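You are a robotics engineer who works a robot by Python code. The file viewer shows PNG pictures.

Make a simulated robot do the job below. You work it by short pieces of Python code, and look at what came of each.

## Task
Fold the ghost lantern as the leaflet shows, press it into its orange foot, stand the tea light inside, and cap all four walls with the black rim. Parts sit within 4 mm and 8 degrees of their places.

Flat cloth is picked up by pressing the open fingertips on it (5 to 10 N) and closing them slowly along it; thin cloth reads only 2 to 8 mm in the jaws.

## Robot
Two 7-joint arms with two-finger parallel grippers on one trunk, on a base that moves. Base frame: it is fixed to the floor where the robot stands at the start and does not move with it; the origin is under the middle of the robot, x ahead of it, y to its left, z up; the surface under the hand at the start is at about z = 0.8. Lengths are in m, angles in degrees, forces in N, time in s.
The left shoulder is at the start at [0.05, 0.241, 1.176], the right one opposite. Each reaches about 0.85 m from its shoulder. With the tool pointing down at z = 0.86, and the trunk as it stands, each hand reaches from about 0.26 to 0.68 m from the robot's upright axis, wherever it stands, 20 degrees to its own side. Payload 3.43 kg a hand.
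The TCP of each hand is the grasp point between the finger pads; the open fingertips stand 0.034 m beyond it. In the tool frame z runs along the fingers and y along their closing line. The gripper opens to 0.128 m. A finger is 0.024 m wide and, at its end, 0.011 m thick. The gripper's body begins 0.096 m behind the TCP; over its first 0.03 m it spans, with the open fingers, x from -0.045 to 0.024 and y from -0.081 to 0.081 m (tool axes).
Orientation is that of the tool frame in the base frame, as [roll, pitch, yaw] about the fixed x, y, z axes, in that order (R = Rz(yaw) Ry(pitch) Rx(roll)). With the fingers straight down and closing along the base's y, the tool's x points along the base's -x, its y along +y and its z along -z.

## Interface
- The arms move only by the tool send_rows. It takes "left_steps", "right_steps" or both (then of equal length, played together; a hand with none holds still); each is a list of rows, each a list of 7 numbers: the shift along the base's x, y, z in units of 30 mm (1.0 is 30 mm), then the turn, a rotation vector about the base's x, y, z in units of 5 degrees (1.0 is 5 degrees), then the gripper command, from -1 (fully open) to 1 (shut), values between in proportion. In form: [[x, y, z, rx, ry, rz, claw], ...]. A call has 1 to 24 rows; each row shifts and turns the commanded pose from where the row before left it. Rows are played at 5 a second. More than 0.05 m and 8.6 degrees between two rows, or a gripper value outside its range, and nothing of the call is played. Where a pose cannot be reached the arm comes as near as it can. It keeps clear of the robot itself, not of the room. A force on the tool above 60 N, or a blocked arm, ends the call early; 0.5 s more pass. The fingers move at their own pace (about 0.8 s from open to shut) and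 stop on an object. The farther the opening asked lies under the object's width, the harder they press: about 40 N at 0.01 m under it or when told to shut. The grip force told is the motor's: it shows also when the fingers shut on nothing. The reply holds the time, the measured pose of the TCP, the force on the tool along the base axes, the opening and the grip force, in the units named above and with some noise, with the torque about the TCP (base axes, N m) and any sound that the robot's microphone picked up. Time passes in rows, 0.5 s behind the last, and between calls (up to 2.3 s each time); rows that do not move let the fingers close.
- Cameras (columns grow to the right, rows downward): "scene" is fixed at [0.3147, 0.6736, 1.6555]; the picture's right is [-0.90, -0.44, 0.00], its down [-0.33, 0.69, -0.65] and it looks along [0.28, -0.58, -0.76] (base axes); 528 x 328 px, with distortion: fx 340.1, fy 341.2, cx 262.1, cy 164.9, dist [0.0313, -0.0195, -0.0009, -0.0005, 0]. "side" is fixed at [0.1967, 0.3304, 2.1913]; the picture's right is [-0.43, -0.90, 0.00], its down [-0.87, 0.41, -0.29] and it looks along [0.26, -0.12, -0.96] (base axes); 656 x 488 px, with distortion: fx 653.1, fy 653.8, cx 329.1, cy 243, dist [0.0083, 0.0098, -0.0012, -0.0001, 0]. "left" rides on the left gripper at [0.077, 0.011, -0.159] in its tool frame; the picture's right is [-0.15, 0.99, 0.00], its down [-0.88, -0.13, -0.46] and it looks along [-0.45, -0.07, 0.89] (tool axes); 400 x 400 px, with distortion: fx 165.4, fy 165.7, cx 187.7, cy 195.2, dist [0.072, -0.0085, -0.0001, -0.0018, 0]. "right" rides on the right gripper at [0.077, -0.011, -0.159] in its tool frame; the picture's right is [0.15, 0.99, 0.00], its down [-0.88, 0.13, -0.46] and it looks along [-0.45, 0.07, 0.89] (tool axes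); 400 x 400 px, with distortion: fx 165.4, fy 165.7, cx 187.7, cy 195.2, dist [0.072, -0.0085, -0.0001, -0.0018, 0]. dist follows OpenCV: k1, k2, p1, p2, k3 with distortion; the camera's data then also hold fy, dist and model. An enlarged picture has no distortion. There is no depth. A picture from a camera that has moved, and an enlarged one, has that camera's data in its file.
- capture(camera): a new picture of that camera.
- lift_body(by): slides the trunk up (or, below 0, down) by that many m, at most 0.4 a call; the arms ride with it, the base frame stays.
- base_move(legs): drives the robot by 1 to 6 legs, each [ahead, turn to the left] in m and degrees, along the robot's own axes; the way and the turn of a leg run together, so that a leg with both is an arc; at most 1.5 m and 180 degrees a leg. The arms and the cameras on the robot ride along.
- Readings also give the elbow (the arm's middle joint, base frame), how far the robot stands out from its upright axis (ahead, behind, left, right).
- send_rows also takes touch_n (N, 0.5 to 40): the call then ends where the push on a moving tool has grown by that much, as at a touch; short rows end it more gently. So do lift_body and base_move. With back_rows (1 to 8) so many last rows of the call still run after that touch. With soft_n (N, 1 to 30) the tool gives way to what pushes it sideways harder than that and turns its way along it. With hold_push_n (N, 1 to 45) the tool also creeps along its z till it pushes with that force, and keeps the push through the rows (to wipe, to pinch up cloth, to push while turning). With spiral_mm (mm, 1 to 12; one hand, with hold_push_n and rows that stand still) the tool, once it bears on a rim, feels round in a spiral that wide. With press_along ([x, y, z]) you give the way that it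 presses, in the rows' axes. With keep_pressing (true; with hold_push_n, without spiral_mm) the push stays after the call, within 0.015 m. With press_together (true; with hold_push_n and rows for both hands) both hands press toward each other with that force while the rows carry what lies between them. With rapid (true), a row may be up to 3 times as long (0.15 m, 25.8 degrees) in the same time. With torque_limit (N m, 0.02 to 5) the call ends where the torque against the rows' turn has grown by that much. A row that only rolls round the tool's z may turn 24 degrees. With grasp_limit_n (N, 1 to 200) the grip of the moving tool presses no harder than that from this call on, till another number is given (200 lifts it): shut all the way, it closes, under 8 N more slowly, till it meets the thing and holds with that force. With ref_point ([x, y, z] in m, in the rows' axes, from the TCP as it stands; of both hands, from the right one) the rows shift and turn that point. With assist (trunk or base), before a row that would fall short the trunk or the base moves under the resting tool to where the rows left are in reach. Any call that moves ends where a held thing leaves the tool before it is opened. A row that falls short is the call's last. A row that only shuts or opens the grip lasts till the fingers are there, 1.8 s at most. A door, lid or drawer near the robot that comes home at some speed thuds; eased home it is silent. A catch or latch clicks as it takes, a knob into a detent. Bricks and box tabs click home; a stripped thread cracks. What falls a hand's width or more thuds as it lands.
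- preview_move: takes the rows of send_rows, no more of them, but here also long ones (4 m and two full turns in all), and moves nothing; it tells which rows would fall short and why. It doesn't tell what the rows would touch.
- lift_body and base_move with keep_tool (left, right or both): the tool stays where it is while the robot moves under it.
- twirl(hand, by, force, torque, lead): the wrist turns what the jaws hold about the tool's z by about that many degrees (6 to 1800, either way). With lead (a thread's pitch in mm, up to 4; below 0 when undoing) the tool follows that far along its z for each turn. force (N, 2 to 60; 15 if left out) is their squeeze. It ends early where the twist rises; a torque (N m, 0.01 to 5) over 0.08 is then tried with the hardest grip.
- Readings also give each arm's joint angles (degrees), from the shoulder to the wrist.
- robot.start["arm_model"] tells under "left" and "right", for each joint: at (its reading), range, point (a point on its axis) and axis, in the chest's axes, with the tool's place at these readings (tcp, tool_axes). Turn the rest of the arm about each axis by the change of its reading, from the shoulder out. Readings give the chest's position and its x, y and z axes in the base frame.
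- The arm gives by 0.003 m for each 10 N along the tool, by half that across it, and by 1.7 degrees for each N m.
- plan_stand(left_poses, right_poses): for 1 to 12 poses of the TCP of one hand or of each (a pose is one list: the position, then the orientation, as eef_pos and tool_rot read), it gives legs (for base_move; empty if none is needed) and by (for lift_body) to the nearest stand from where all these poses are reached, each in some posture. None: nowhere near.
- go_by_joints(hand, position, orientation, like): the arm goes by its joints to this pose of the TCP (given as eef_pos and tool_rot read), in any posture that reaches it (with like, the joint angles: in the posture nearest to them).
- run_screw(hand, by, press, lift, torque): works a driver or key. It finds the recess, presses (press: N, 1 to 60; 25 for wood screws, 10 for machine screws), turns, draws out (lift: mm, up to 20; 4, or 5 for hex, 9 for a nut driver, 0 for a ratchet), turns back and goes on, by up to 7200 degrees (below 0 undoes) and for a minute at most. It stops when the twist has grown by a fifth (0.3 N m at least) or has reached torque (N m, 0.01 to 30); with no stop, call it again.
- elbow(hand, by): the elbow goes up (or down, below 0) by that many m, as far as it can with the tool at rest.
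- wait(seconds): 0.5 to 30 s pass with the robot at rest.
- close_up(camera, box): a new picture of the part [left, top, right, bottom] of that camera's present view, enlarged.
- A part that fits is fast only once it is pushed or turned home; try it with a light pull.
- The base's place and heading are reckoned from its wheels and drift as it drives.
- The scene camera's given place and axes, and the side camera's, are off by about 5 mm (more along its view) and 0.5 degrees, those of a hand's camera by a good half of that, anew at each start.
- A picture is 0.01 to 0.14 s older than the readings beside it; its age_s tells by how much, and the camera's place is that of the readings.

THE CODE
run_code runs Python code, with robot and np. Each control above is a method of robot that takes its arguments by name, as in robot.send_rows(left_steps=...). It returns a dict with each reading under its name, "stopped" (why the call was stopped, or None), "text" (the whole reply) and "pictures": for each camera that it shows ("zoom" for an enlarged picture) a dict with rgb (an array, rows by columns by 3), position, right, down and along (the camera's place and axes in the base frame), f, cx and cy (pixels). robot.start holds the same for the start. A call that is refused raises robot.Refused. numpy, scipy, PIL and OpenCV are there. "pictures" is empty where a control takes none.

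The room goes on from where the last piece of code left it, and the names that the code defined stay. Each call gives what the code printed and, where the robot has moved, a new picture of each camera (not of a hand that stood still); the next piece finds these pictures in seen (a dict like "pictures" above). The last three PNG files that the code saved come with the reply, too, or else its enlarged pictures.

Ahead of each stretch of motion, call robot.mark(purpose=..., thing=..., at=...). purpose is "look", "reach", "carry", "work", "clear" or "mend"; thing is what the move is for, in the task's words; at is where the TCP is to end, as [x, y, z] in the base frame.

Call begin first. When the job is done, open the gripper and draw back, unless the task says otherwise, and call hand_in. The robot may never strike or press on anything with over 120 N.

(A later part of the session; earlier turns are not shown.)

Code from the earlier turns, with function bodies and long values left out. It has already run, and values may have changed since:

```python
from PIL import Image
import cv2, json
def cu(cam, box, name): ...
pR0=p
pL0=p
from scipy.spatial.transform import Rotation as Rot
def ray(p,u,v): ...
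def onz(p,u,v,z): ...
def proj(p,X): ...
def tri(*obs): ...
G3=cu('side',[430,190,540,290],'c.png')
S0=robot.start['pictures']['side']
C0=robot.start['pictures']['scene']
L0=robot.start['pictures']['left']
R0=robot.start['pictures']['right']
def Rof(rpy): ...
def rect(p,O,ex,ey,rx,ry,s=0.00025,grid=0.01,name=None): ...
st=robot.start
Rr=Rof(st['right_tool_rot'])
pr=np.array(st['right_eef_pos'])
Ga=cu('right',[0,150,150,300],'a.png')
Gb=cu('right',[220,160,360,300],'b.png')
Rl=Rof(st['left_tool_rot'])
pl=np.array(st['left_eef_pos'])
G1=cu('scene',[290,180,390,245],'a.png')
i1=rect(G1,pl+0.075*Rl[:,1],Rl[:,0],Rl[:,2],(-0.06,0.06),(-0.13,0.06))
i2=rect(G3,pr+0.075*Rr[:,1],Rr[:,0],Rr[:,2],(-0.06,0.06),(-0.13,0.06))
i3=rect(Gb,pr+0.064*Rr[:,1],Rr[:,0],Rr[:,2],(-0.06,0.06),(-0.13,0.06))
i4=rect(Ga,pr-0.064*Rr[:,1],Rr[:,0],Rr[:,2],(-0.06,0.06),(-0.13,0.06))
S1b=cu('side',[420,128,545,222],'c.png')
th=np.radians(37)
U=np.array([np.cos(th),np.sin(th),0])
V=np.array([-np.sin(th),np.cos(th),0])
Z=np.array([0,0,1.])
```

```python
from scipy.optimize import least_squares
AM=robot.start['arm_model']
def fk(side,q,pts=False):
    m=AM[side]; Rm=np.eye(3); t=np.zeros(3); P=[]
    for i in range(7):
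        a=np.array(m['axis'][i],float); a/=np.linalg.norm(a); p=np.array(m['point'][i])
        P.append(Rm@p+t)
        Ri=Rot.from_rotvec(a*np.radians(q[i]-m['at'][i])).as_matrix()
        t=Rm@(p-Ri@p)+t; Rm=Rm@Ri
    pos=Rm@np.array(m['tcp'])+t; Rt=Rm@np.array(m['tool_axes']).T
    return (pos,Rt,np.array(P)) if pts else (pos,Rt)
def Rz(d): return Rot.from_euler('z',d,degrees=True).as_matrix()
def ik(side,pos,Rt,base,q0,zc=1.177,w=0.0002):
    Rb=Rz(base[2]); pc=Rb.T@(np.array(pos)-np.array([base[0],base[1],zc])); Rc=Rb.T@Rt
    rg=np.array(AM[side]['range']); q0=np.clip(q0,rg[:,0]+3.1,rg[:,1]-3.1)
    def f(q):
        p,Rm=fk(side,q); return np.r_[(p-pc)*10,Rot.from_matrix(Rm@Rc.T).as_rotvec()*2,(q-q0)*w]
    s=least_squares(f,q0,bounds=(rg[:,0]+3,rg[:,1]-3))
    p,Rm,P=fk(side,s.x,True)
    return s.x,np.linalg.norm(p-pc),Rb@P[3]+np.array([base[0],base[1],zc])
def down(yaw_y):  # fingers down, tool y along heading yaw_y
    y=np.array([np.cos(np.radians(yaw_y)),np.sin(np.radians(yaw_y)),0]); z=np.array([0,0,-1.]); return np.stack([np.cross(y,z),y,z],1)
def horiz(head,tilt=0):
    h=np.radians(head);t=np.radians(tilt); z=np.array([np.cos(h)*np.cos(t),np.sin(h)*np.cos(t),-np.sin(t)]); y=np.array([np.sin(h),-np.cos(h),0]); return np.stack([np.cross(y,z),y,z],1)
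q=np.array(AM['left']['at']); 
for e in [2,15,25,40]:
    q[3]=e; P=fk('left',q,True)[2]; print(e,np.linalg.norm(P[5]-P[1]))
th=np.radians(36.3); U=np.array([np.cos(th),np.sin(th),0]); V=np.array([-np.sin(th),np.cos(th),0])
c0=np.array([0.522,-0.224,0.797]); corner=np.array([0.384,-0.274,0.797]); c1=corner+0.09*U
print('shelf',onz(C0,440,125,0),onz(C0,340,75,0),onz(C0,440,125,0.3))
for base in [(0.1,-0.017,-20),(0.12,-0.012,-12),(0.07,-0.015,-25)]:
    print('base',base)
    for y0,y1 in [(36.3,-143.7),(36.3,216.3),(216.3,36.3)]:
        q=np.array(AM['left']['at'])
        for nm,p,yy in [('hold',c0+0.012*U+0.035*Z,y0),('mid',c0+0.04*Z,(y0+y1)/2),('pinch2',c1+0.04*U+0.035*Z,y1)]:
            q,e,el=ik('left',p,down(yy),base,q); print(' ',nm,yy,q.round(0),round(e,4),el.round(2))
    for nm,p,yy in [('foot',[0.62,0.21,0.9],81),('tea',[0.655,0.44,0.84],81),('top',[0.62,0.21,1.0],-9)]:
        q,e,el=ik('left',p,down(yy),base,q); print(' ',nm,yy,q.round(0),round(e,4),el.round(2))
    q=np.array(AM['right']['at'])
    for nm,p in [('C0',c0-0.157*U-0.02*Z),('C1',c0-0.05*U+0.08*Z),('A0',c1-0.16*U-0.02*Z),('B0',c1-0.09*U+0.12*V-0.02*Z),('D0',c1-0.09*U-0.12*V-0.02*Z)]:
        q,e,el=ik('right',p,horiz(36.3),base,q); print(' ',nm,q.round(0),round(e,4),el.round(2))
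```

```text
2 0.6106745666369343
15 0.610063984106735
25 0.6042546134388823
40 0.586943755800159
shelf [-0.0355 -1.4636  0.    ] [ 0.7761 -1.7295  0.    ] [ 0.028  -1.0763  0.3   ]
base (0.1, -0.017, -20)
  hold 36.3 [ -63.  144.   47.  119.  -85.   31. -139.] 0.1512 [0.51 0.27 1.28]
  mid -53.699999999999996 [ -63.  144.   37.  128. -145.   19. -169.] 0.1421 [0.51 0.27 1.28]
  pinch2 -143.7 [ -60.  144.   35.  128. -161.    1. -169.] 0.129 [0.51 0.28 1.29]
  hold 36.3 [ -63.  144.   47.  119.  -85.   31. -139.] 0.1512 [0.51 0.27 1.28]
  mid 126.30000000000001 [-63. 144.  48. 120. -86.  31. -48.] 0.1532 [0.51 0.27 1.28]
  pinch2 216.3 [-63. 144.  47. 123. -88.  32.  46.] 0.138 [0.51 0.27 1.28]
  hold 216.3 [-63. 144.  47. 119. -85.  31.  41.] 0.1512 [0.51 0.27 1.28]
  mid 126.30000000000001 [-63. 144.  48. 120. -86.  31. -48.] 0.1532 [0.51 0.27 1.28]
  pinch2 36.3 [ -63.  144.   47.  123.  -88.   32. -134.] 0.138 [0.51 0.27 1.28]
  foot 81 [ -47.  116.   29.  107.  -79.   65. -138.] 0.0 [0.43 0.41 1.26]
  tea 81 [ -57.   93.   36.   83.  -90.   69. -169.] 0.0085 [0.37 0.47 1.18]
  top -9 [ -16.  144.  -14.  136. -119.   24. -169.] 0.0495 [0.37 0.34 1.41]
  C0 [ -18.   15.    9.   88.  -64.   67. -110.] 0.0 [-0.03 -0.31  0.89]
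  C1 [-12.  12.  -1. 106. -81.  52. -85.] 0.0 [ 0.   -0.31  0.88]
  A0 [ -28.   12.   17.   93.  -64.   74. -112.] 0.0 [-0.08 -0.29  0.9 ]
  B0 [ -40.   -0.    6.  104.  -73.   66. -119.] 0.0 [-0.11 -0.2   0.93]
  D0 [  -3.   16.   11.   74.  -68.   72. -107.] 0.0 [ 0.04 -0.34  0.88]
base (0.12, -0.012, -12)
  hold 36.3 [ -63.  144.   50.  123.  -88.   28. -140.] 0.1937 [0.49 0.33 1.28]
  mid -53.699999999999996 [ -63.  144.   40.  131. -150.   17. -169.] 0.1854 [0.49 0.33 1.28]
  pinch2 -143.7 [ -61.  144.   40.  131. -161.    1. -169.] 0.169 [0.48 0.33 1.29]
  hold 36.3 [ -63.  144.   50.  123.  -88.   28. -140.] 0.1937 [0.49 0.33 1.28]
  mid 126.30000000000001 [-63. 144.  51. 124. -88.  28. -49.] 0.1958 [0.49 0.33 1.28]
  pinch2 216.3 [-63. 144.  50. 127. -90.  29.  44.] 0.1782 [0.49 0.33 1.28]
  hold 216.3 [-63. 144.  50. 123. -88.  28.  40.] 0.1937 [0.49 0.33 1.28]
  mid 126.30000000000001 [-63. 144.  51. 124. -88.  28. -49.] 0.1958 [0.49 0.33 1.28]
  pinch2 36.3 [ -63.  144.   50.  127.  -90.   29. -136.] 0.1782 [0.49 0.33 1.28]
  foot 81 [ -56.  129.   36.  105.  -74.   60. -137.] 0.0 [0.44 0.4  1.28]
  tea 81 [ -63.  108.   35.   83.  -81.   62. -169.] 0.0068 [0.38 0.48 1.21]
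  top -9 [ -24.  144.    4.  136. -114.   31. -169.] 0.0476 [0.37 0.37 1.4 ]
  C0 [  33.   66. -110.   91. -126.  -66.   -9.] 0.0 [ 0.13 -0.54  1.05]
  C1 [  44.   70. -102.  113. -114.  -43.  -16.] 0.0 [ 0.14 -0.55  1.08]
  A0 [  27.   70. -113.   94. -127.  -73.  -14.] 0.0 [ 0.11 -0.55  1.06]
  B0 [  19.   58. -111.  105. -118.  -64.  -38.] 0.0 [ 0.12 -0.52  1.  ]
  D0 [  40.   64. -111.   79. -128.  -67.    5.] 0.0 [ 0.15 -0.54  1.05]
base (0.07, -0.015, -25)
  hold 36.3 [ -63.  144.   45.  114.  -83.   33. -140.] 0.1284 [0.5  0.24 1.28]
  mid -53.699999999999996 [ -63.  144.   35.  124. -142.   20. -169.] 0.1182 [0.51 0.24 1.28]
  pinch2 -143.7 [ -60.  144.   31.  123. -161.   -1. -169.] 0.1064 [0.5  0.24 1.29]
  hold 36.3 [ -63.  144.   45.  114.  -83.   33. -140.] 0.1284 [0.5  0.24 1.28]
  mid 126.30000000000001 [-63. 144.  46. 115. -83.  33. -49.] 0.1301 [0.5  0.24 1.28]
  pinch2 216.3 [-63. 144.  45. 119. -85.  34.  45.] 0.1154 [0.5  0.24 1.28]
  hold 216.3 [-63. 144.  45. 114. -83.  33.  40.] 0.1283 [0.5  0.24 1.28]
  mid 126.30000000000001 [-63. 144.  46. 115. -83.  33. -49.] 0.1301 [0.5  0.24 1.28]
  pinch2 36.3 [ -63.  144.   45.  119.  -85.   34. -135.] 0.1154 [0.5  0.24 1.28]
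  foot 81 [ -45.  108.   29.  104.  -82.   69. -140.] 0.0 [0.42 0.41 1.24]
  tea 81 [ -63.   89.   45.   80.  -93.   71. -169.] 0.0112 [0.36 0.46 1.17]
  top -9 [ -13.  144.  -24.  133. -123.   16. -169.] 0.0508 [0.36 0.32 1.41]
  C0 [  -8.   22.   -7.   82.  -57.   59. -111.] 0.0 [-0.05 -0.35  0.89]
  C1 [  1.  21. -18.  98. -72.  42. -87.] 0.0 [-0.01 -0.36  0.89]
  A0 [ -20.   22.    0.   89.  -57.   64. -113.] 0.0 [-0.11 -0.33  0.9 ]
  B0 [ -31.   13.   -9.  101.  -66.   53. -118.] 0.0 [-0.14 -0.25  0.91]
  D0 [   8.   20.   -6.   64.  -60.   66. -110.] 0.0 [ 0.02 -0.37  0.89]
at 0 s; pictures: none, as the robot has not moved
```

```python
def margin(side,q):
    rg=np.array(AM[side]['range']); return np.minimum(q-rg[:,0],rg[:,1]-q).min()
for base in [(0.1,-0.017,-20),(0.12,-0.026,-25),(0.08,-0.02,-30)]:
  print('base',base)
  for q0 in [[70,20,-60,60,70,-70,0],[70,20,-60,60,-100,80,0]]:
    q=np.array(q0,float)
    for nm,p,yy in [('above',c0+0.012*U+0.16*Z,36.3),('hold',c0+0.012*U+0.035*Z,36.3),('mid',c0+0.04*Z,126.3),('pinch2',c1+0.04*U+0.035*Z,216.3),('foot',[0.62,0.21,0.9],171),('tea',[0.655,0.44,0.84],171),('top',[0.62,0.21,1.0],171)]:
        q,e,el=ik('left',p,down(yy),base,q); print(' ',nm,yy,q.round(0),round(e,4),el.round(2))
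    print()
def rpy(Rm): return Rot.from_matrix(Rm).as_euler('xyz',degrees=True)
def pose(p,Rm): return [float(x) for x in np.r_[p,rpy(Rm)]]
r=robot.plan_stand(left_poses=[pose(c0+0.012*U+0.035*Z,down(36.3)),pose(c0+0.16*Z,down(36.3)),pose(c1+0.04*U+0.035*Z,down(216.3)),pose([0.62,0.21,0.9],down(171)),pose([0.655,0.44,0.84],down(171))],right_poses=[pose(c0-0.157*U-0.02*Z,horiz(36.3)),pose(c1-0.09*U+0.12*V-0.02*Z,horiz(36.3)),pose(c1-0.16*U-0.02*Z,horiz(36.3))])
print(r['text'])
```

```text
base (0.1, -0.017, -20)
  above 36.3 [  79.    1.  -71.   75.   74. -104.   36.] 0.0 [0.51 0.07 1.12]
  hold 36.3 [ 68.   1. -79.  71.  66. -92.  33.] 0.0 [0.5  0.08 1.07]
  mid 126.3 [  60.   -3.  -66.   71.   53. -101.  120.] 0.0 [0.47 0.07 1.03]
  pinch2 216.3 [  22.  -20.  -26.   92.   -6. -112.  169.] 0.023 [0.31 0.04 0.92]
  foot 171 [  61.  -20.   63.  102.  -65. -112.   30.] 0.0183 [0.45 0.02 1.04]
  tea 171 [  58.   13.   75.   77.  -54. -102.   19.] 0.0 [0.5  0.19 1.02]
  top 171 [  83.  -20.   71.  100.  -86. -112.   22.] 0.0221 [0.48 0.01 1.14]

  above 36.3 [  77.  -20.  -35.   28. -141.  112.  169.] 0.0602 [ 0.46 -0.01  1.13]
  hold 36.3 [  44.  -15.  -27.   65. -161.  111.  169.] 0.02 [0.41 0.03 0.98]
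  mid 126.3 [ -23.  -20.   -9.  100. -133.   26.  169.] 0.0982 [0.1  0.12 0.9 ]
  pinch2 216.3 [  22.  -20.  -26.   92.   -6. -112.  169.] 0.023 [0.31 0.04 0.92]
  foot 171 [  61.  -20.   63.  102.  -65. -112.   30.] 0.0183 [0.45 0.02 1.04]
  tea 171 [  58.   13.   75.   77.  -54. -102.   19.] 0.0 [0.5  0.19 1.02]
  top 171 [  83.  -20.   71.  100.  -86. -112.   22.] 0.0221 [0.48 0.01 1.14]

base (0.12, -0.026, -25)
  above 36.3 [  77.    9.  -71.   87.   76. -106.   45.] 0.0 [0.56 0.07 1.12]
  hold 36.3 [ 67.  10. -79.  83.  67. -93.  42.] 0.0 [0.54 0.08 1.06]
  mid 126.3 [  57.    5.  -65.   84.   53. -104.  127.] 0.0 [0.51 0.07 1.01]
  pinch2 216.3 [  13.  -20.  -24.  102.  -13. -112.  169.] 0.0249 [0.29 0.03 0.9 ]
  foot 171 [  60.  -20.   67.  115.  -68. -112.   21.] 0.0039 [ 0.47 -0.02  1.03]
  tea 171 [  56.   18.   81.   83.  -55. -103.   12.] 0.0 [0.53 0.17 1.02]
  top 171 [  79.  -20.   67.  114.  -88. -112.   14.] 0.0043 [ 0.5  -0.03  1.13]

  above 36.3 [  83.   11.  -79.   87.  -97.  100. -134.] 0.0 [0.56 0.08 1.14]
  hold 36.3 [  72.   11.  -87.   83. -107.   88. -136.] 0.0 [0.55 0.08 1.08]
  mid 126.3 [  65.    8.  -76.   84. -116.   96.  -48.] 0.0 [0.53 0.08 1.05]
  pinch2 216.3 [  47.    6.  -59.   95. -135.  111.   39.] 0.0 [0.49 0.09 0.97]
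  foot 171 [   6.   61.    5.  116. -113.  112.  -52.] 0.0 [0.41 0.4  1.03]
  tea 171 [ -18.   60.   35.   83. -120.  100.  -97.] 0.0 [0.36 0.43 1.03]
  top 171 [-26.  95.  35. 115. -82.  96. -46.] 0.0 [0.43 0.44 1.2 ]

base (0.08, -0.02, -30)
  above 36.3 [  77.   16.  -69.   85.   76. -106.   41.] 0.0 [0.54 0.07 1.12]
  hold 36.3 [ 67.  16. -76.  81.  67. -93.  38.] 0.0 [0.52 0.08 1.06]
  mid 126.3 [  58.   12.  -62.   81.   55. -102.  124.] 0.0 [0.5  0.07 1.02]
  pinch2 216.3 [  18.  -20.  -16.   98.  -15. -112.  169.] 0.0236 [0.28 0.01 0.91]
  foot 171 [  60.  -13.   68.  110.  -66. -112.   24.] 0.0 [ 0.45 -0.02  1.03]
  tea 171 [  56.   25.   83.   76.  -54. -102.   16.] 0.0 [0.52 0.18 1.03]
  top 171 [  79.  -13.   68.  110.  -86. -112.   17.] 0.0 [ 0.48 -0.03  1.12]

  above 36.3 [  83.   18.  -77.   85.  -98.  100. -138.] 0.0 [0.54 0.08 1.14]
  hold 36.3 [  72.   17.  -84.   81. -107.   88. -140.] 0.0 [0.53 0.08 1.09]
  mid 126.3 [  65.   15.  -74.   81. -115.   95.  -51.] 0.0 [0.52 0.08 1.05]
  pinch2 216.3 [  49.   13.  -57.   93. -131.  108.   37.] 0.0 [0.48 0.09 0.99]
  foot 171 [ 50.  91. -58. 110. -92.  82. -49.] 0.0 [0.41 0.42 1.18]
  tea 171 [ 46.  99. -75.  76. -76.  64. -95.] 0.0 [0.38 0.44 1.2 ]
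  top 171 [ 66.  90. -55. 110. -86. 100. -49.] 0.0 [0.41 0.42 1.18]

code10:13: UserWarning: Gimbal lock detected. Setting third angle to zero since it is not possible to uniquely determine all angles.
  r=robot.plan_stand(left_poses=[pose(c0+0.012*U+0.035*Z,down(36.3)),pose(c0+0.16*Z,down(36.3)),pose(c1+0.04*U+0.035*Z,down(216.3)),pose([0.62,0.21,0.9],down(171)),pose([0.655,0.44,0.84],down(171))],right_poses=[pose(c0-0.157*U-0.02*Z,horiz(36.3)),pose(c1-0.09*U+0.12*V-0.02*Z,horiz(36.3)),pose(c1-0.16*U-0.02*Z,horiz(36.3))])
legs: [[0.075, 0.0], [0.0, -30.0]]
by: -0.1
at 0 s; pictures: scene, side
```

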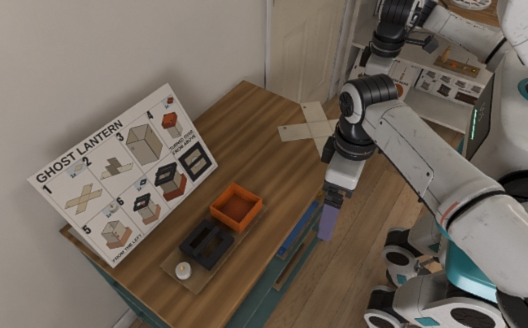

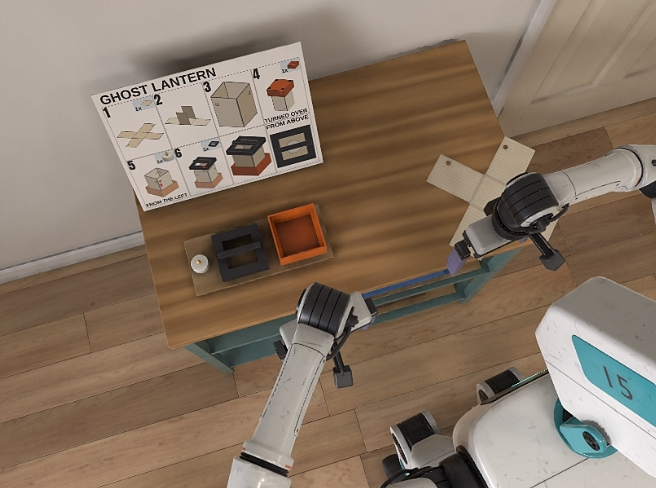

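```python
import warnings; warnings.filterwarnings('ignore')
print('wheels L',[onz(L0,*q,0.1).round(3) for q in [(168,72),(140,88),(95,92),(110,60),(165,20)]])
print('wheels R',[onz(R0,*q,0.1).round(3) for q in [(165,66),(190,70),(228,78),(255,82),(262,55)]])
print('chair',onz(L0,337,45,0),onz(R0,390,101,0))
print('cam in side',proj(S0,R0['position']))
base=(0.081,-0.022,-30)
for tilt in [0,10]:
    q=np.array(AM['right']['at']); R_0=Rz(-30)@Rr; p_0=np.array([0.373,-0.25,1.1])
    p_1=c0-0.157*U-0.012*V-0.025*Z; R_1=horiz(36.3,tilt)
    rv=Rot.from_matrix(R_1@R_0.T).as_rotvec(); print('turn',np.degrees(np.linalg.norm(rv)))
    for s in np.linspace(0,1,21):
        q,e,el=ik('right',p_0+(p_1-p_0)*s,Rot.from_rotvec(rv*s).as_matrix()@R_0,base,q)
        if round(s*20)%4==0: print(' ',round(s,2),q.round(0),round(e,4),el.round(2))
    for nm,p in [('C1',c0-0.05*U+0.08*Z),('A0',c1-0.16*U-0.02*Z),('A1',c1-0.05*U+0.08*Z),('B0',c1-0.09*U+0.12*V-0.02*Z),('B1',c1-0.04*U+0.03*V+0.08*Z),('D0',c1-0.09*U-0.12*V-0.02*Z),('D1',c1-0.04*U-0.03*V+0.08*Z)]:
        q,e,el=ik('right',p,horiz(36.3,tilt),base,q); print(' ',nm,q.round(0),round(e,4),el.round(2))
W=cu('left',[0,0,200,130],'a.png')
W2=cu('scene',[330,170,528,328],'b.png')
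```

```text
wheels L [array([0.082, 0.199, 0.1  ]), array([0.131, 0.022, 0.1  ]), array([ 0.119, -0.242,  0.1  ]), array([-0.007, -0.101,  0.1  ]), array([-0.114,  0.226,  0.1  ])]
wheels R [array([ 0.114, -0.213,  0.1  ]), array([ 0.11 , -0.075,  0.1  ]), array([0.115, 0.142, 0.1  ]), array([0.113, 0.298, 0.1  ]), array([-0.001,  0.294,  0.1  ])]
chair [0.1067 1.1519 0.    ] [0.1009 1.1815 0.    ]
cam in side [[541.9954 259.374 ]]
turn 134.54713473788175
  0.0 [ 97.  20. -68. 105. -76. 112. -90.] 0.0 [ 0.22 -0.48  1.22]
  0.2 [ 81.  34. -65. 109. -77.  96. -86.] 0.0 [ 0.15 -0.53  1.15]
  0.4 [ 63.  47. -61. 110. -75.  76. -87.] 0.0 [ 0.08 -0.54  1.08]
  0.6 [ 42.  53. -57. 105. -64.  56. -97.] 0.0 [ 0.01 -0.53  1.04]
  0.8 [  21.   49.  -48.   94.  -46.   47. -113.] 0.0 [-0.03 -0.49  0.98]
  1.0 [   5.   35.  -37.   77.  -30.   49. -126.] 0.0 [-0.05 -0.42  0.92]
  C1 [  19.   36.  -50.   96.  -35.   24. -110.] 0.0 [ 0.   -0.45  0.93]
  A0 [  -7.   44.  -34.   88.  -23.   49. -133.] 0.0 [-0.11 -0.43  0.94]
  A1 [   8.   44.  -47.  107.  -28.   23. -118.] 0.0 [-0.06 -0.46  0.95]
  B0 [ -16.   36.  -41.  100.  -28.   34. -142.] 0.0 [-0.13 -0.37  0.92]
  B1 [   7.   44.  -50.  110.  -26.   19. -122.] 0.0 [-0.06 -0.45  0.94]
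  D0 [  21.   34.  -47.   63.  -22.   53. -126.] 0.0 [ 0.02 -0.45  0.93]
  D1 [  15.   44.  -51.  101.  -23.   25. -119.] 0.0 [-0.03 -0.47  0.95]
turn 130.49726507905754
  0.0 [ 97.  20. -68. 105. -76. 112. -90.] 0.0 [ 0.22 -0.48  1.22]
  0.2 [ 83.  33. -66. 109. -78.  96. -83.] 0.0 [ 0.16 -0.52  1.15]
  0.4 [ 66.  46. -63. 111. -78.  77. -81.] 0.0 [ 0.08 -0.54  1.09]
  0.6 [ 47.  54. -61. 108. -72.  56. -86.] 0.0 [ 0.01 -0.54  1.05]
  0.8 [ 26.  53. -54. 100. -56.  41. -98.] 0.0 [-0.03 -0.51  1.  ]
  1.0 [   7.   42.  -40.   87.  -39.   38. -113.] 0.0 [-0.06 -0.45  0.94]
  C1 [ 33.  44. -67. 103. -43.  12. -91.] 0.0 [ 0.02 -0.5   0.98]
  A0 [  -5.   52.  -39.   98.  -26.   35. -126.] 0.0 [-0.12 -0.46  0.97]
  A1 [  25.   53.  -65.  114.  -28.    9. -109.] 0.0 [-0.03 -0.51  1.  ]
  B0 [ -11.   44.  -49.  110.  -30.   17. -134.] 0.0 [-0.13 -0.42  0.95]
  B1 [  25.   52.  -69.  117.  -21.    4. -118.] 0.0 [-0.03 -0.5   0.99]
  D0 [  29.   43.  -63.   74.  -16.   39. -124.] 0.0 [ 0.01 -0.49  0.97]
  D1 [  33.   52.  -71.  108.  -16.   12. -117.] 0.0 [-0.01 -0.52  1.01]
at 0 s; pictures: a.png, b.png
```

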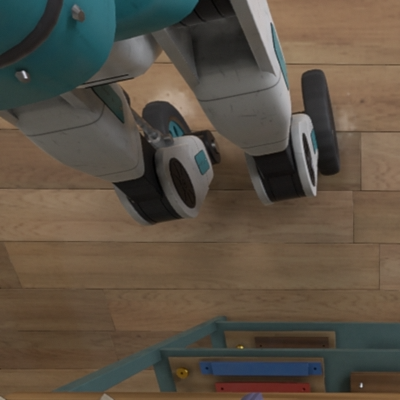

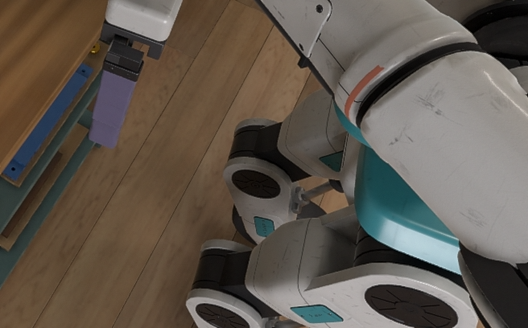

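```python
last={'r':robot.start}
def show(r,sides=('left','right')):
    last['r']=r
    print('t',r['time_s'],'stopped:',r['stopped'])
    for s in sides:
        print(s,r[s+'_eef_pos'],r[s+'_tool_rot'],'F',r[s+'_contact_force'],'T',r[s+'_wrist_torque'],'open',r[s+'_opening'],r[s+'_finger_force'],'q',r[s+'_joint angles'])
    for l in r['text'].split('\n'):
        if not l.startswith(('left_','right_','time_s','trunk','stands','chest axes')): print('  ',l)
robot.mark(purpose='reach',thing='lantern sheet',at=[0.53,-0.217,0.83])
r=robot.base_move(legs=[[0.085,-30]]); show(r)
```

```text
t 2.2 stopped: None
left [0.5153, 0.0407, 1.1146] [180.0, 0.0, 149.9] F [0.7, -0.1, -0.9] T [0.02, -0.04, 0.04] open 0.128 0.2 q [-18.1, 128.0, 38.9, 118.8, -51.3, 85.4, -133.9]
right [0.3718, -0.2531, 1.0985] [-180.0, 0.0, 149.9] F [-0.5, 0.4, -0.8] T [-0.02, 0.01, -0.03] open 0.1279 0.2 q [96.9, 20.1, -67.9, 105.2, -76.5, 111.6, -91.0]
   robot x, y, heading: [0.0773, -0.0213, -30.0]
   chest position: [0.078, -0.0214, 1.1754]
at 2 s; pictures: scene, right, left, side
```

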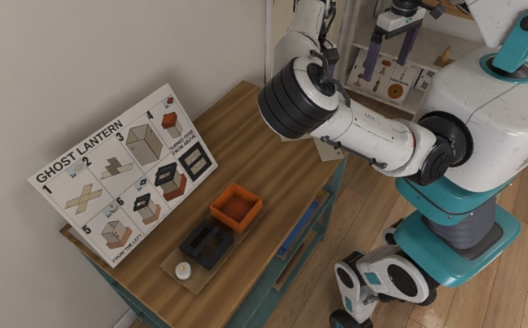

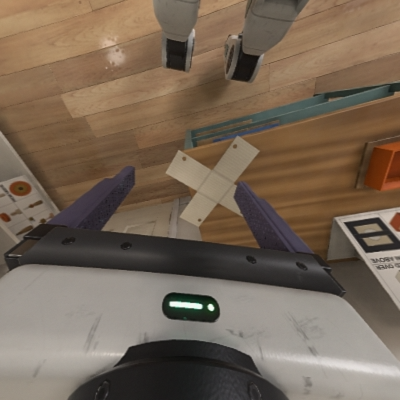

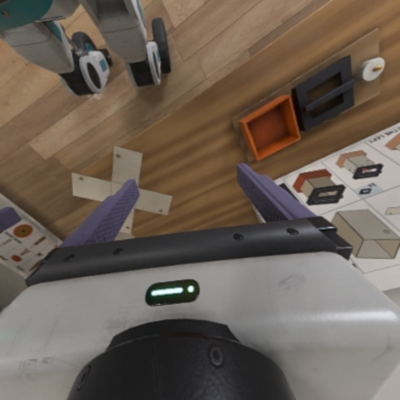

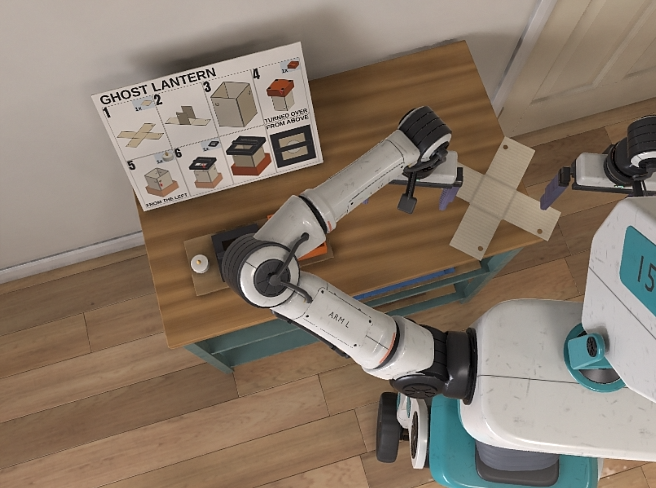

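```python
R1=cu('right',[158,128,268,238],'a.png'); L1=cu('left',[65,138,180,253],'b.png'); S3=cu('side',[415,128,585,270],'c.png')
L1f=cu('left',[230,85,312,167],'d.png'); L1r=cu('left',[282,48,368,134],'d.png'); L1t=cu('left',[335,35,400,100],'d.png')
R1f=cu('right',[334,134,400,200],'d.png')
def up(p,k=2): return cv2.resize(p['rgb'],None,fx=k,fy=k,interpolation=cv2.INTER_CUBIC)
import os; os.remove('d.png')
Image.fromarray(up(R1)).save('a.png'); Image.fromarray(up(L1)).save('b.png'); Image.fromarray(S3['rgb']).save('c.png')
full1={k:dict(v) for k,v in seen.items()}; st1=last['r']
```

```text
at 2 s; pictures: a.png, b.png, c.png
```

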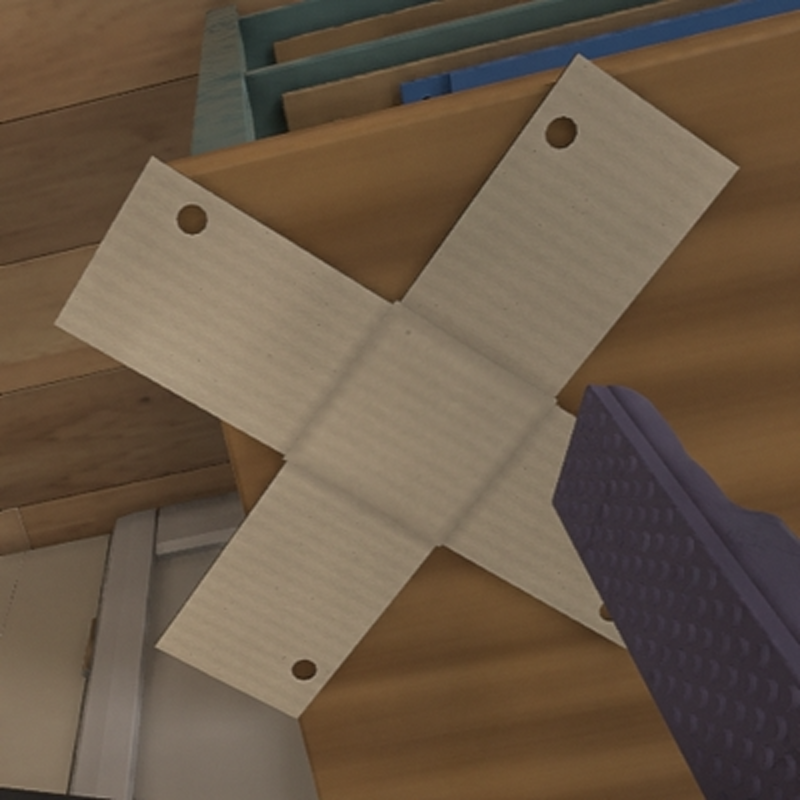

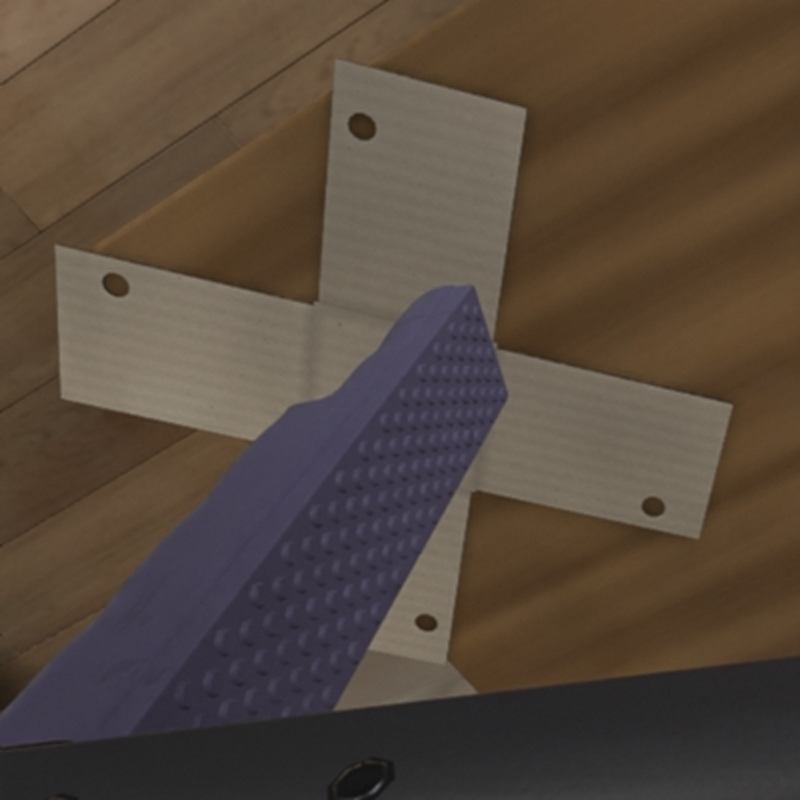

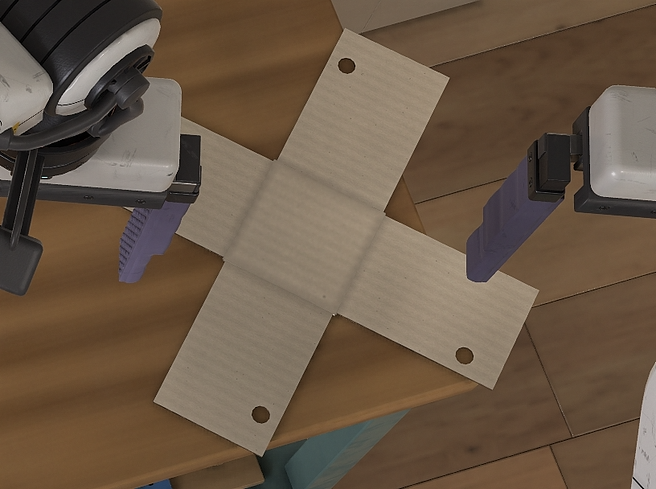

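```python
def h(u,v,k=2): return ((u+0.5)/k-0.5,(v+0.5)/k-0.5)
Wd=0.0385; E=0.150
obsR1=[((-E,Wd),h(152,156)),((-E,-Wd),h(54,322)),((-Wd,E),h(578,53)),((Wd,E),h(739,168)),((-Wd,-E),h(155,646)),((Wd,-E),h(297,719)),((-.04,.04),h(396,300)),((.04,.04),h(559,400)),((.04,-.04),h(437,547)),((-.04,-.04),h(283,459))]
obsL1=[((-E,Wd),h(55,244)),((-E,-Wd),h(61,398)),((-Wd,E),h(335,59)),((Wd,E),h(527,108)),((E,Wd),h(733,404)),((E,-Wd),h(699,539)),((Wd,-E),h(447,662)),((-.04,.04),h(315,301))]
def fit_sheet(p,obs,z=None):
    def f(x):
        P=np.array([np.array([x[0],x[1],x[2] if z is None else z])+Rz(x[3])@np.array([a[0],a[1],0]) for a,b in obs])
        return (proj(p,P)-np.array([b for a,b in obs])).ravel()
    s=least_squares(f,[0.52,-0.22,0.8,36]); return s.x, np.abs(s.fun).max()
print(fit_sheet(R1,obsR1)); print(fit_sheet(L1,obsL1))
obsR0=[((-E,-Wd),(48,106)),((-E,Wd),(110,66)),((-Wd,E),(280,117)),((Wd,E),(321,184)),((E,Wd),(287,308)),((E,-Wd),(232,334))]
obsL0=[((-E,Wd),(9,90)),((-Wd,E),(169,90)),((Wd,E),(241,140)),((-Wd,-E),(50,260)),((Wd,-E),(114,295))]
print(fit_sheet(pR0,obsR0)); print(fit_sheet(pL0,obsL0))
for a,b in obsR1:
    for a2,b2 in obsL1:
        if a==a2: print(a,tri((R1,*b),(L1,*b2)))
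print('edges',[onz(R1,*h(*q),0.8) for q in [(170,161),(799,14),(222,424),(317,799)]])
def cur(side):
    r=last['r']; return np.array(r[side+'_eef_pos'],float),Rof(r[side+'_tool_rot'])
def g_of(w): return float(np.clip(1-2*w/0.128,-1,1))
def rows_from(P,Rs,G):
    out=[]
    for i in range(1,len(P)):
        out.append([float(x) for x in np.r_[(P[i]-P[i-1])/0.03,np.degrees(Rot.from_matrix(Rs[i]@Rs[i-1].T).as_rotvec())/5,G[i]]])
    return out
def prof(n,ramp=2):
    v=np.array([min(1,(i+1)/(ramp+1),(n-i)/(ramp+1)) for i in range(n)],float); return np.r_[0,np.cumsum(v)]/v.sum()
def curve(pts,rad=0.03):
    pts=[np.array(p,float) for p in pts]; out=[pts[0]]
    for i in range(1,len(pts)-1):
        a,b,c=pts[i-1],pts[i],pts[i+1]; la=np.linalg.norm(b-a); lc=np.linalg.norm(c-b)
        ri=rad[i-1] if hasattr(rad,'__len__') else rad
        d=min(ri,la*(0.5 if i>1 else 1),lc*(0.5 if i<len(pts)-2 else 1))
        p0=b+(a-b)*d/la; p2=b+(c-b)*d/lc
        for t in np.linspace(0,1,12): out.append((1-t)**2*p0+2*t*(1-t)*b+t*t*p2)
    out.append(pts[-1]); return np.array(out)
def plan(side,pts,Rend=None,g0=1,g1=None,step=0.035,n=None,rad=0.03,rspan=(0,1),gspan=(0,0.01),start=None,ramp=2,rv=None):
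    p0,R0_=start if start is not None else cur(side)
    C=curve([p0]+list(pts),rad); L=np.r_[0,np.cumsum(np.linalg.norm(np.diff(C,axis=0),axis=1))]
    if rv is None: rv=np.zeros(3) if Rend is None else Rot.from_matrix(Rend@R0_.T).as_rotvec()
    if n is None: n=int(np.ceil(max(L[-1]/step,np.degrees(np.linalg.norm(rv))/8/(rspan[1]-rspan[0]))))+ramp
    s=prof(n,ramp)
    P=np.stack([np.interp(s*L[-1],L,C[:,k]) for k in range(3)],1)
    Rs=[Rot.from_rotvec(rv*np.clip((x-rspan[0])/(rspan[1]-rspan[0]),0,1)).as_matrix()@R0_ for x in s]
    g1=g0 if g1 is None else g1
    G=[g0+(g1-g0)*np.clip((x-gspan[0])/(gspan[1]-gspan[0]),0,1) for x in s]
    return rows_from(P,Rs,G)
```

```text
(array([ 0.523 , -0.2223,  0.7991, 36.6144]), np.float64(1.5112223131991414))
(array([ 0.5191, -0.2252,  0.7944, 36.4756]), np.float64(0.8853268672380636))
(array([ 0.5249, -0.2206,  0.7979, 36.4398]), np.float64(1.0767447236798944))
(array([ 0.5226, -0.2243,  0.7972, 36.4777]), np.float64(0.7192822623474626))
(-0.15, 0.0385) (array([ 0.3779, -0.2798,  0.8006]), [0.0018105326209605379, 0.0018105326209603462])
(-0.15, -0.0385) (array([ 0.423 , -0.3408,  0.8014]), [0.0015099552870361092, 0.0015099552870359403])
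(-0.0385, 0.15) (array([ 0.4011, -0.1252,  0.8015]), [0.0011573193805536571, 0.0011573193805536341])
(0.0385, 0.15) (array([ 0.4623, -0.0797,  0.8018]), [0.0014691233338802625, 0.0014691233338802645])
(0.0385, -0.15) (array([ 0.6383, -0.3175,  0.8024]), [0.0029124489592861694, 0.0029124489592860154])
(-0.04, 0.04) (array([ 0.4641, -0.2132,  0.801 ]), [0.0016508455557446896, 0.001650845555744659])
edges [array([ 0.3838, -0.2753,  0.8   ]), array([ 0.4184, -0.05  ,  0.8   ]), array([ 0.4902, -0.2966,  0.8   ]), array([ 0.6925, -0.327 ,  0.8   ])]
at 2 s; pictures: none, as the robot has not moved
```

```python
TH=36.5; U=Rz(TH)[:,0]; V=Rz(TH)[:,1]; c0=np.array([0.521,-0.223,0.80])
def S(u,v,z,c=None): return (c0 if c is None else c)+u*U+v*V+z*Z
rowsR=plan('right',[S(-0.215,-0.014,0.12),S(-0.215,-0.014,-0.024),S(-0.195,-0.014,-0.024)],horiz(TH),g0=1,n=24,rspan=(0,0.8),rad=[0.08,0.02])
rowsL=plan('left',[S(0.012,0,0.13)],down(TH),g0=1,n=24)
print(np.abs(np.array(rowsR)).max(0), np.linalg.norm(np.array(rowsR)[:,3:6],axis=1).max()*5)
print(robot.preview_move(right_steps=rowsR)['text'])
print(robot.preview_move(right_steps=rowsR,left_steps=rowsL)['text'])
```

```text
[0.2593 0.2856 0.5493 1.1693 0.0654 0.9788 1.    ] 7.631403585949151
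every row is in reach
left hand would fall short: row 16, 17, 18, 19, 20, 21, 22, 23, 24 (row 16: joint 1, 2 at its end (1 is at the shoulder); short by 0.009 m and 1.0 degrees; another posture of the arm reaches the last pose; with assist the robot looks for a place from which the rows are in reach)
at 2 s; pictures: scene, side
```

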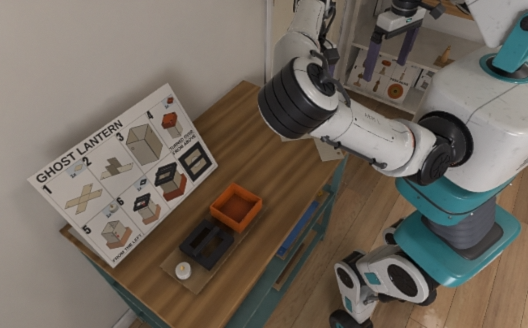

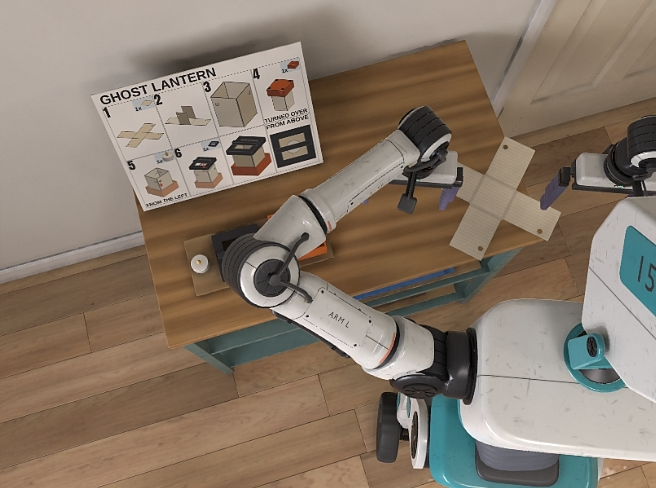

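```python
robot.mark(purpose='reach',thing='first wall of the lantern sheet',at=[float(x) for x in S(-0.195,-0.014,-0.024)])
r=robot.send_rows(right_steps=rowsR); show(r)
base=tuple(r['robot x, y, heading'])
qa=np.array(r['left_joint angles'])
qb,e,el=ik('left',S(0.012,0,0.13),down(TH),base,np.array([80,20,-82,85,-98,96,-138.])); print(qb,e,el)
for s in np.linspace(0,1,9):
    p,Rm,P=fk('left',qa+(qb-qa)*s,True); T=lambda x:Rz(base[2])@x+np.array([base[0],base[1],1.176])
    print(T(p).round(3),(Rz(base[2])@Rm[:,2]).round(2),T(P[3]).round(2),T(P[5]).round(2))
print('leaflet',tri((S0,300,42),(C0,168,83))[0],tri((S0,323,163),(C0,218,166))[0],tri((S0,91,96),(C0,27,180))[0])
```

```text
t 7.4 stopped: None
left [0.5155, 0.0406, 1.1146] [180.0, 0.0, 149.9] F [0.3, -0.2, 0.5] T [0.03, 0.02, -0.01] open 0.128 0.0 q [-18.1, 128.0, 38.9, 118.8, -51.3, 85.3, -133.9]
right [0.3721, -0.3503, 0.7743] [62.0, -89.8, 154.8] F [0.0, -0.2, -0.1] T [0.01, -0.01, 0.0] open 0.0001 30.9 q [8.0, 43.9, -45.6, 77.9, -15.6, 50.9, -133.8]
   right joints allow a turn about the tool's z of: [350.0, -60.0]
   robot x, y, heading: [0.0775, -0.0214, -30.0]
   chest position: [0.0783, -0.0213, 1.1755]
[  81.9554   18.6804  -80.8104   85.1665  -98.1959   95.8775 -138.0422] 1.311092141934649e-07 [0.5393 0.0834 1.1382]
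[0.514 0.041 1.114] [-0. -0. -1.] [0.43 0.33 1.36] [0.51 0.04 1.35]
[0.565 0.097 1.11 ] [ 0.01 -0.15 -0.99] [0.41 0.39 1.31] [0.56 0.13 1.34]
[0.595 0.13  1.075] [-0.02 -0.29 -0.96] [0.4  0.42 1.24] [0.6 0.2 1.3]
[0.61  0.123 1.022] [-0.09 -0.41 -0.91] [0.42 0.42 1.17] [0.63 0.22 1.24]
[0.61  0.072 0.971] [-0.19 -0.46 -0.87] [0.45 0.38 1.1 ] [0.66 0.18 1.18]
[ 0.597 -0.006  0.936] [-0.29 -0.43 -0.85] [0.48 0.32 1.07] [0.67 0.1  1.14]
[ 0.571 -0.091  0.921] [-0.33 -0.32 -0.89] [0.52 0.25 1.06] [ 0.65 -0.01  1.13]
[ 0.544 -0.163  0.919] [-0.24 -0.16 -0.96] [0.54 0.16 1.09] [ 0.6  -0.12  1.14]
[ 0.531 -0.216  0.929] [-0. -0. -1.] [0.54 0.08 1.14] [ 0.53 -0.22  1.16]
leaflet [0.9105 0.0601 1.0577] [0.7634 0.0808 0.7873] [0.9777 0.4799 1.055 ]
at 7 s; pictures: scene, right, side
```

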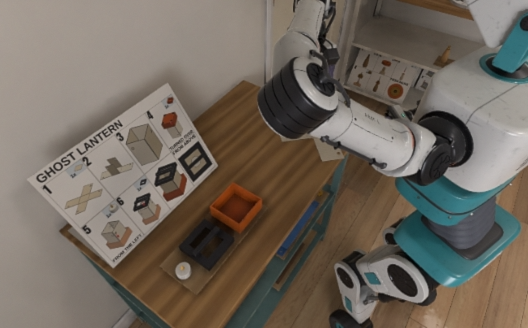

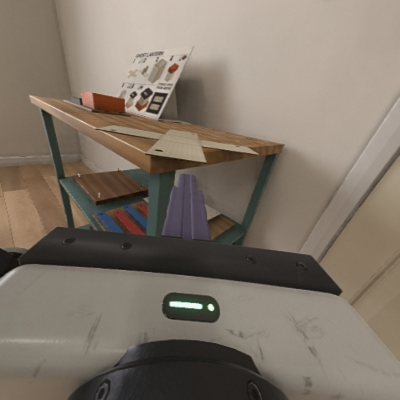

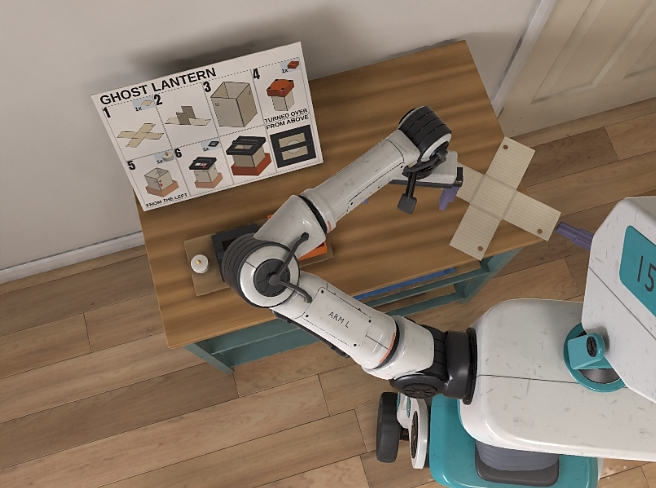

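```python
R2=cu('right',[90,70,270,250],'d.png'); R2b=cu('right',[135,115,225,205],'d.png'); stR2=last['r']; os.remove('d.png')
pa=S(0.012,0,0.16)
qb,e,el=ik('left',pa,down(TH),base,np.array([84,20,-82,85,-96,98,-138.]))
robot.mark(purpose='reach',thing='floor of the lantern sheet',at=[float(x) for x in S(0.012,0,0.034)])
r=robot.go_by_joints(hand='left',position=[float(x) for x in pa],orientation=[float(x) for x in rpy(down(TH))],like=[float(x) for x in qb]); show(r)
Image.fromarray(up(R2)).save('a.png')
L2=cu('left',[70,60,330,260],'b.png'); Image.fromarray(up(L2)).save('b.png'); stL2=last['r']
```

```text
Traceback (most recent call last):
  File "code17", line 6, in <module>
    r=robot.go_by_joints(hand='left',position=[float(x) for x in pa],orientation=[float(x) for x in rpy(down(TH))],like=[float(x) for x in qb]); show(r)
Refused: it found no way there; nothing moved
at 7 s; pictures: scene, side, 046_zoom.png, 047_zoom.png
```

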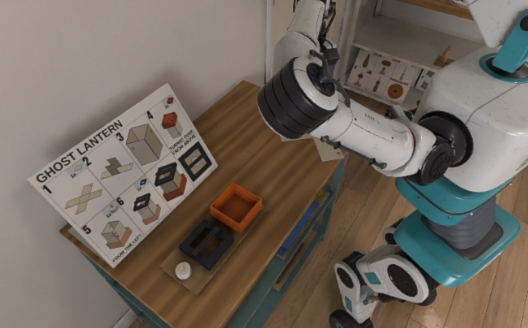

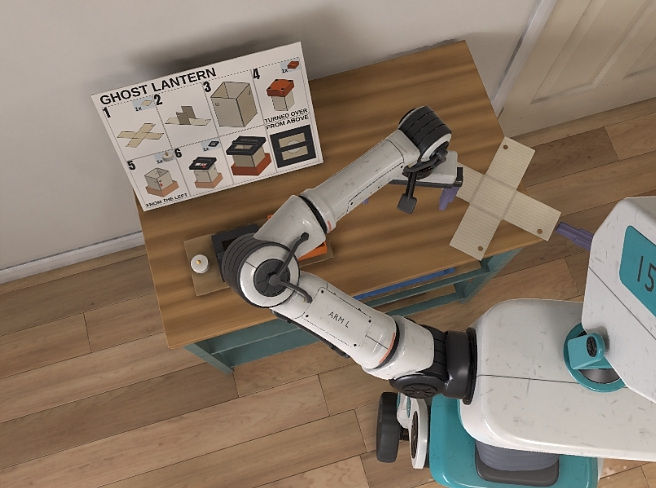

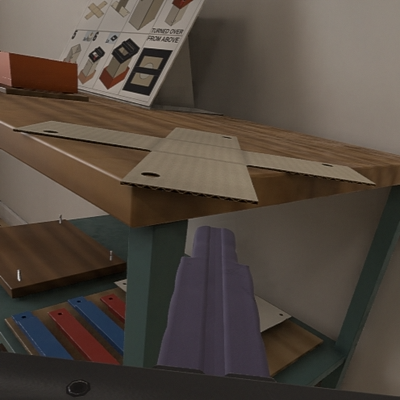

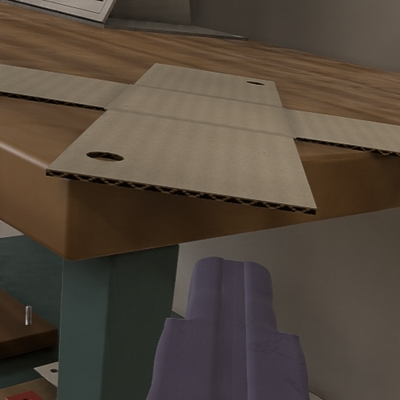

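```python
pa=S(0.012,0,0.14)
done=False
for q0 in [[92,18,-95,85,-88,85,-138.],[102,14,-110,85,-78,75,-138.],[82,19,-81,85,-98,96,-138.]]:
    qb,e,el=ik('left',pa,down(TH),base,np.array(q0))
    path=np.array([T(fk('left',qa+(qb-qa)*s)[0]) for s in np.linspace(0,1,21)])
    print(qb.round(0),el.round(2),path.min(0),path.max(0))
    try:
        r=robot.go_by_joints(hand='left',position=[float(x) for x in pa],orientation=[float(x) for x in rpy(down(TH))],like=[float(x) for x in qb]); show(r); done=True; break
    except robot.Refused as ex: print('refused',ex)
if done:
    L2=cu('left',[70,60,330,260],'b.png'); Image.fromarray(up(L2)).save('b.png'); stL2=last['r']
```

```text
[  93.   19.  -95.   85.  -87.   87. -138.] [0.54 0.08 1.19] [ 0.5136 -0.2159  0.935 ] [0.6048 0.121  1.1165]
refused it found no way there; nothing moved
[ 103.   17. -109.   85.  -76.   77. -139.] [0.53 0.08 1.24] [ 0.5066 -0.2159  0.9361] [0.5975 0.1102 1.1162]
refused it found no way there; nothing moved
[  83.   19.  -80.   85.  -97.   97. -138.] [0.54 0.08 1.14] [ 0.5136 -0.2159  0.9271] [0.6111 0.1324 1.1167]
refused it found no way there; nothing moved
at 7 s; pictures: scene, side
```

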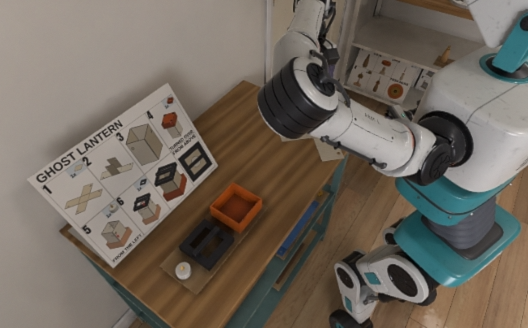

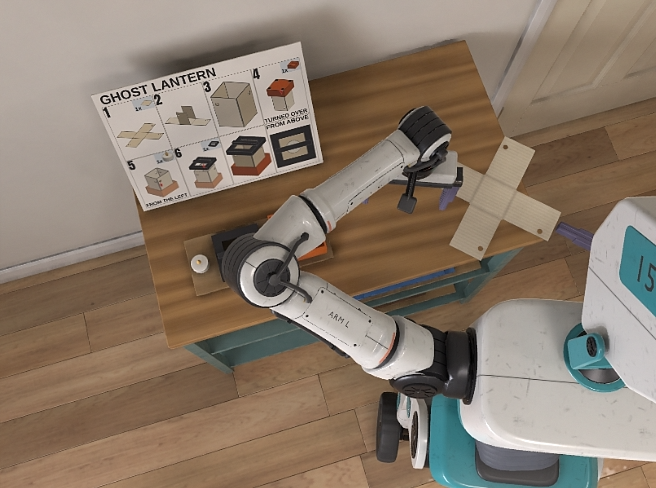

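```python
p_now=cur('left')[0]; done=False
for fr in [0.85,0.7,0.55]:
    pt=p_now+(S(0.012,0,0.17)-p_now)*fr
    qb,e,el=ik('left',pt,down(TH),base,np.array([88,25,-88,95,-92,90,-138.]))
    ss=np.linspace(0,1,21); path=np.array([T(fk('left',qa+(qb-qa)*s)[0]) for s in ss])
    print(pt,qb.round(0),el.round(2),path.min(0),path.max(0),np.linalg.norm(path-(p_now+np.outer(ss,pt-p_now)),axis=1).max())
    try:
        r=robot.go_by_joints(hand='left',position=[float(x) for x in pt],orientation=[float(x) for x in rpy(down(TH))],like=[float(x) for x in qb]); show(r); done=True; break
    except robot.Refused as ex: print('refused',ex)
if done:
    L2=cu('left',[70,60,330,260],'b.png'); Image.fromarray(up(L2)).save('b.png'); stL2=last['r']
```

```text
[ 0.5284 -0.1774  0.9917] [  93.   26.  -85.   93.  -87.   96. -136.] [0.55 0.12 1.19] [ 0.5136 -0.1774  0.9813] [0.5922 0.1246 1.1175] 0.17073125412959897
refused it found no way there; nothing moved
[ 0.5261 -0.1389  1.0134] [  95.   33.  -83.  101.  -84.   98. -135.] [0.55 0.16 1.2 ] [ 0.5136 -0.1389  1.0023] [0.5789 0.1252 1.1175] 0.15529953088085666
t 11.7 stopped: None
left [0.526, -0.1395, 1.0139] [179.9, 0.1, 126.6] F [-0.7, 0.2, -0.1] T [-0.01, 0.01, -0.02] open 0.128 0.1 q [95.2, 32.6, -83.2, 100.8, -84.0, 98.7, -134.4]
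right [0.3721, -0.35, 0.7741] [71.0, -89.8, 145.7] F [-0.4, -0.3, 0.6] T [0.03, -0.01, -0.03] open 0.0001 30.9 q [8.5, 44.3, -46.6, 78.0, -14.6, 50.7, -134.4]
   robot x, y, heading: [0.0775, -0.0213, -30.0]
   chest position: [0.0783, -0.0212, 1.1753]
at 12 s; pictures: scene, right, left, side, b.png
```

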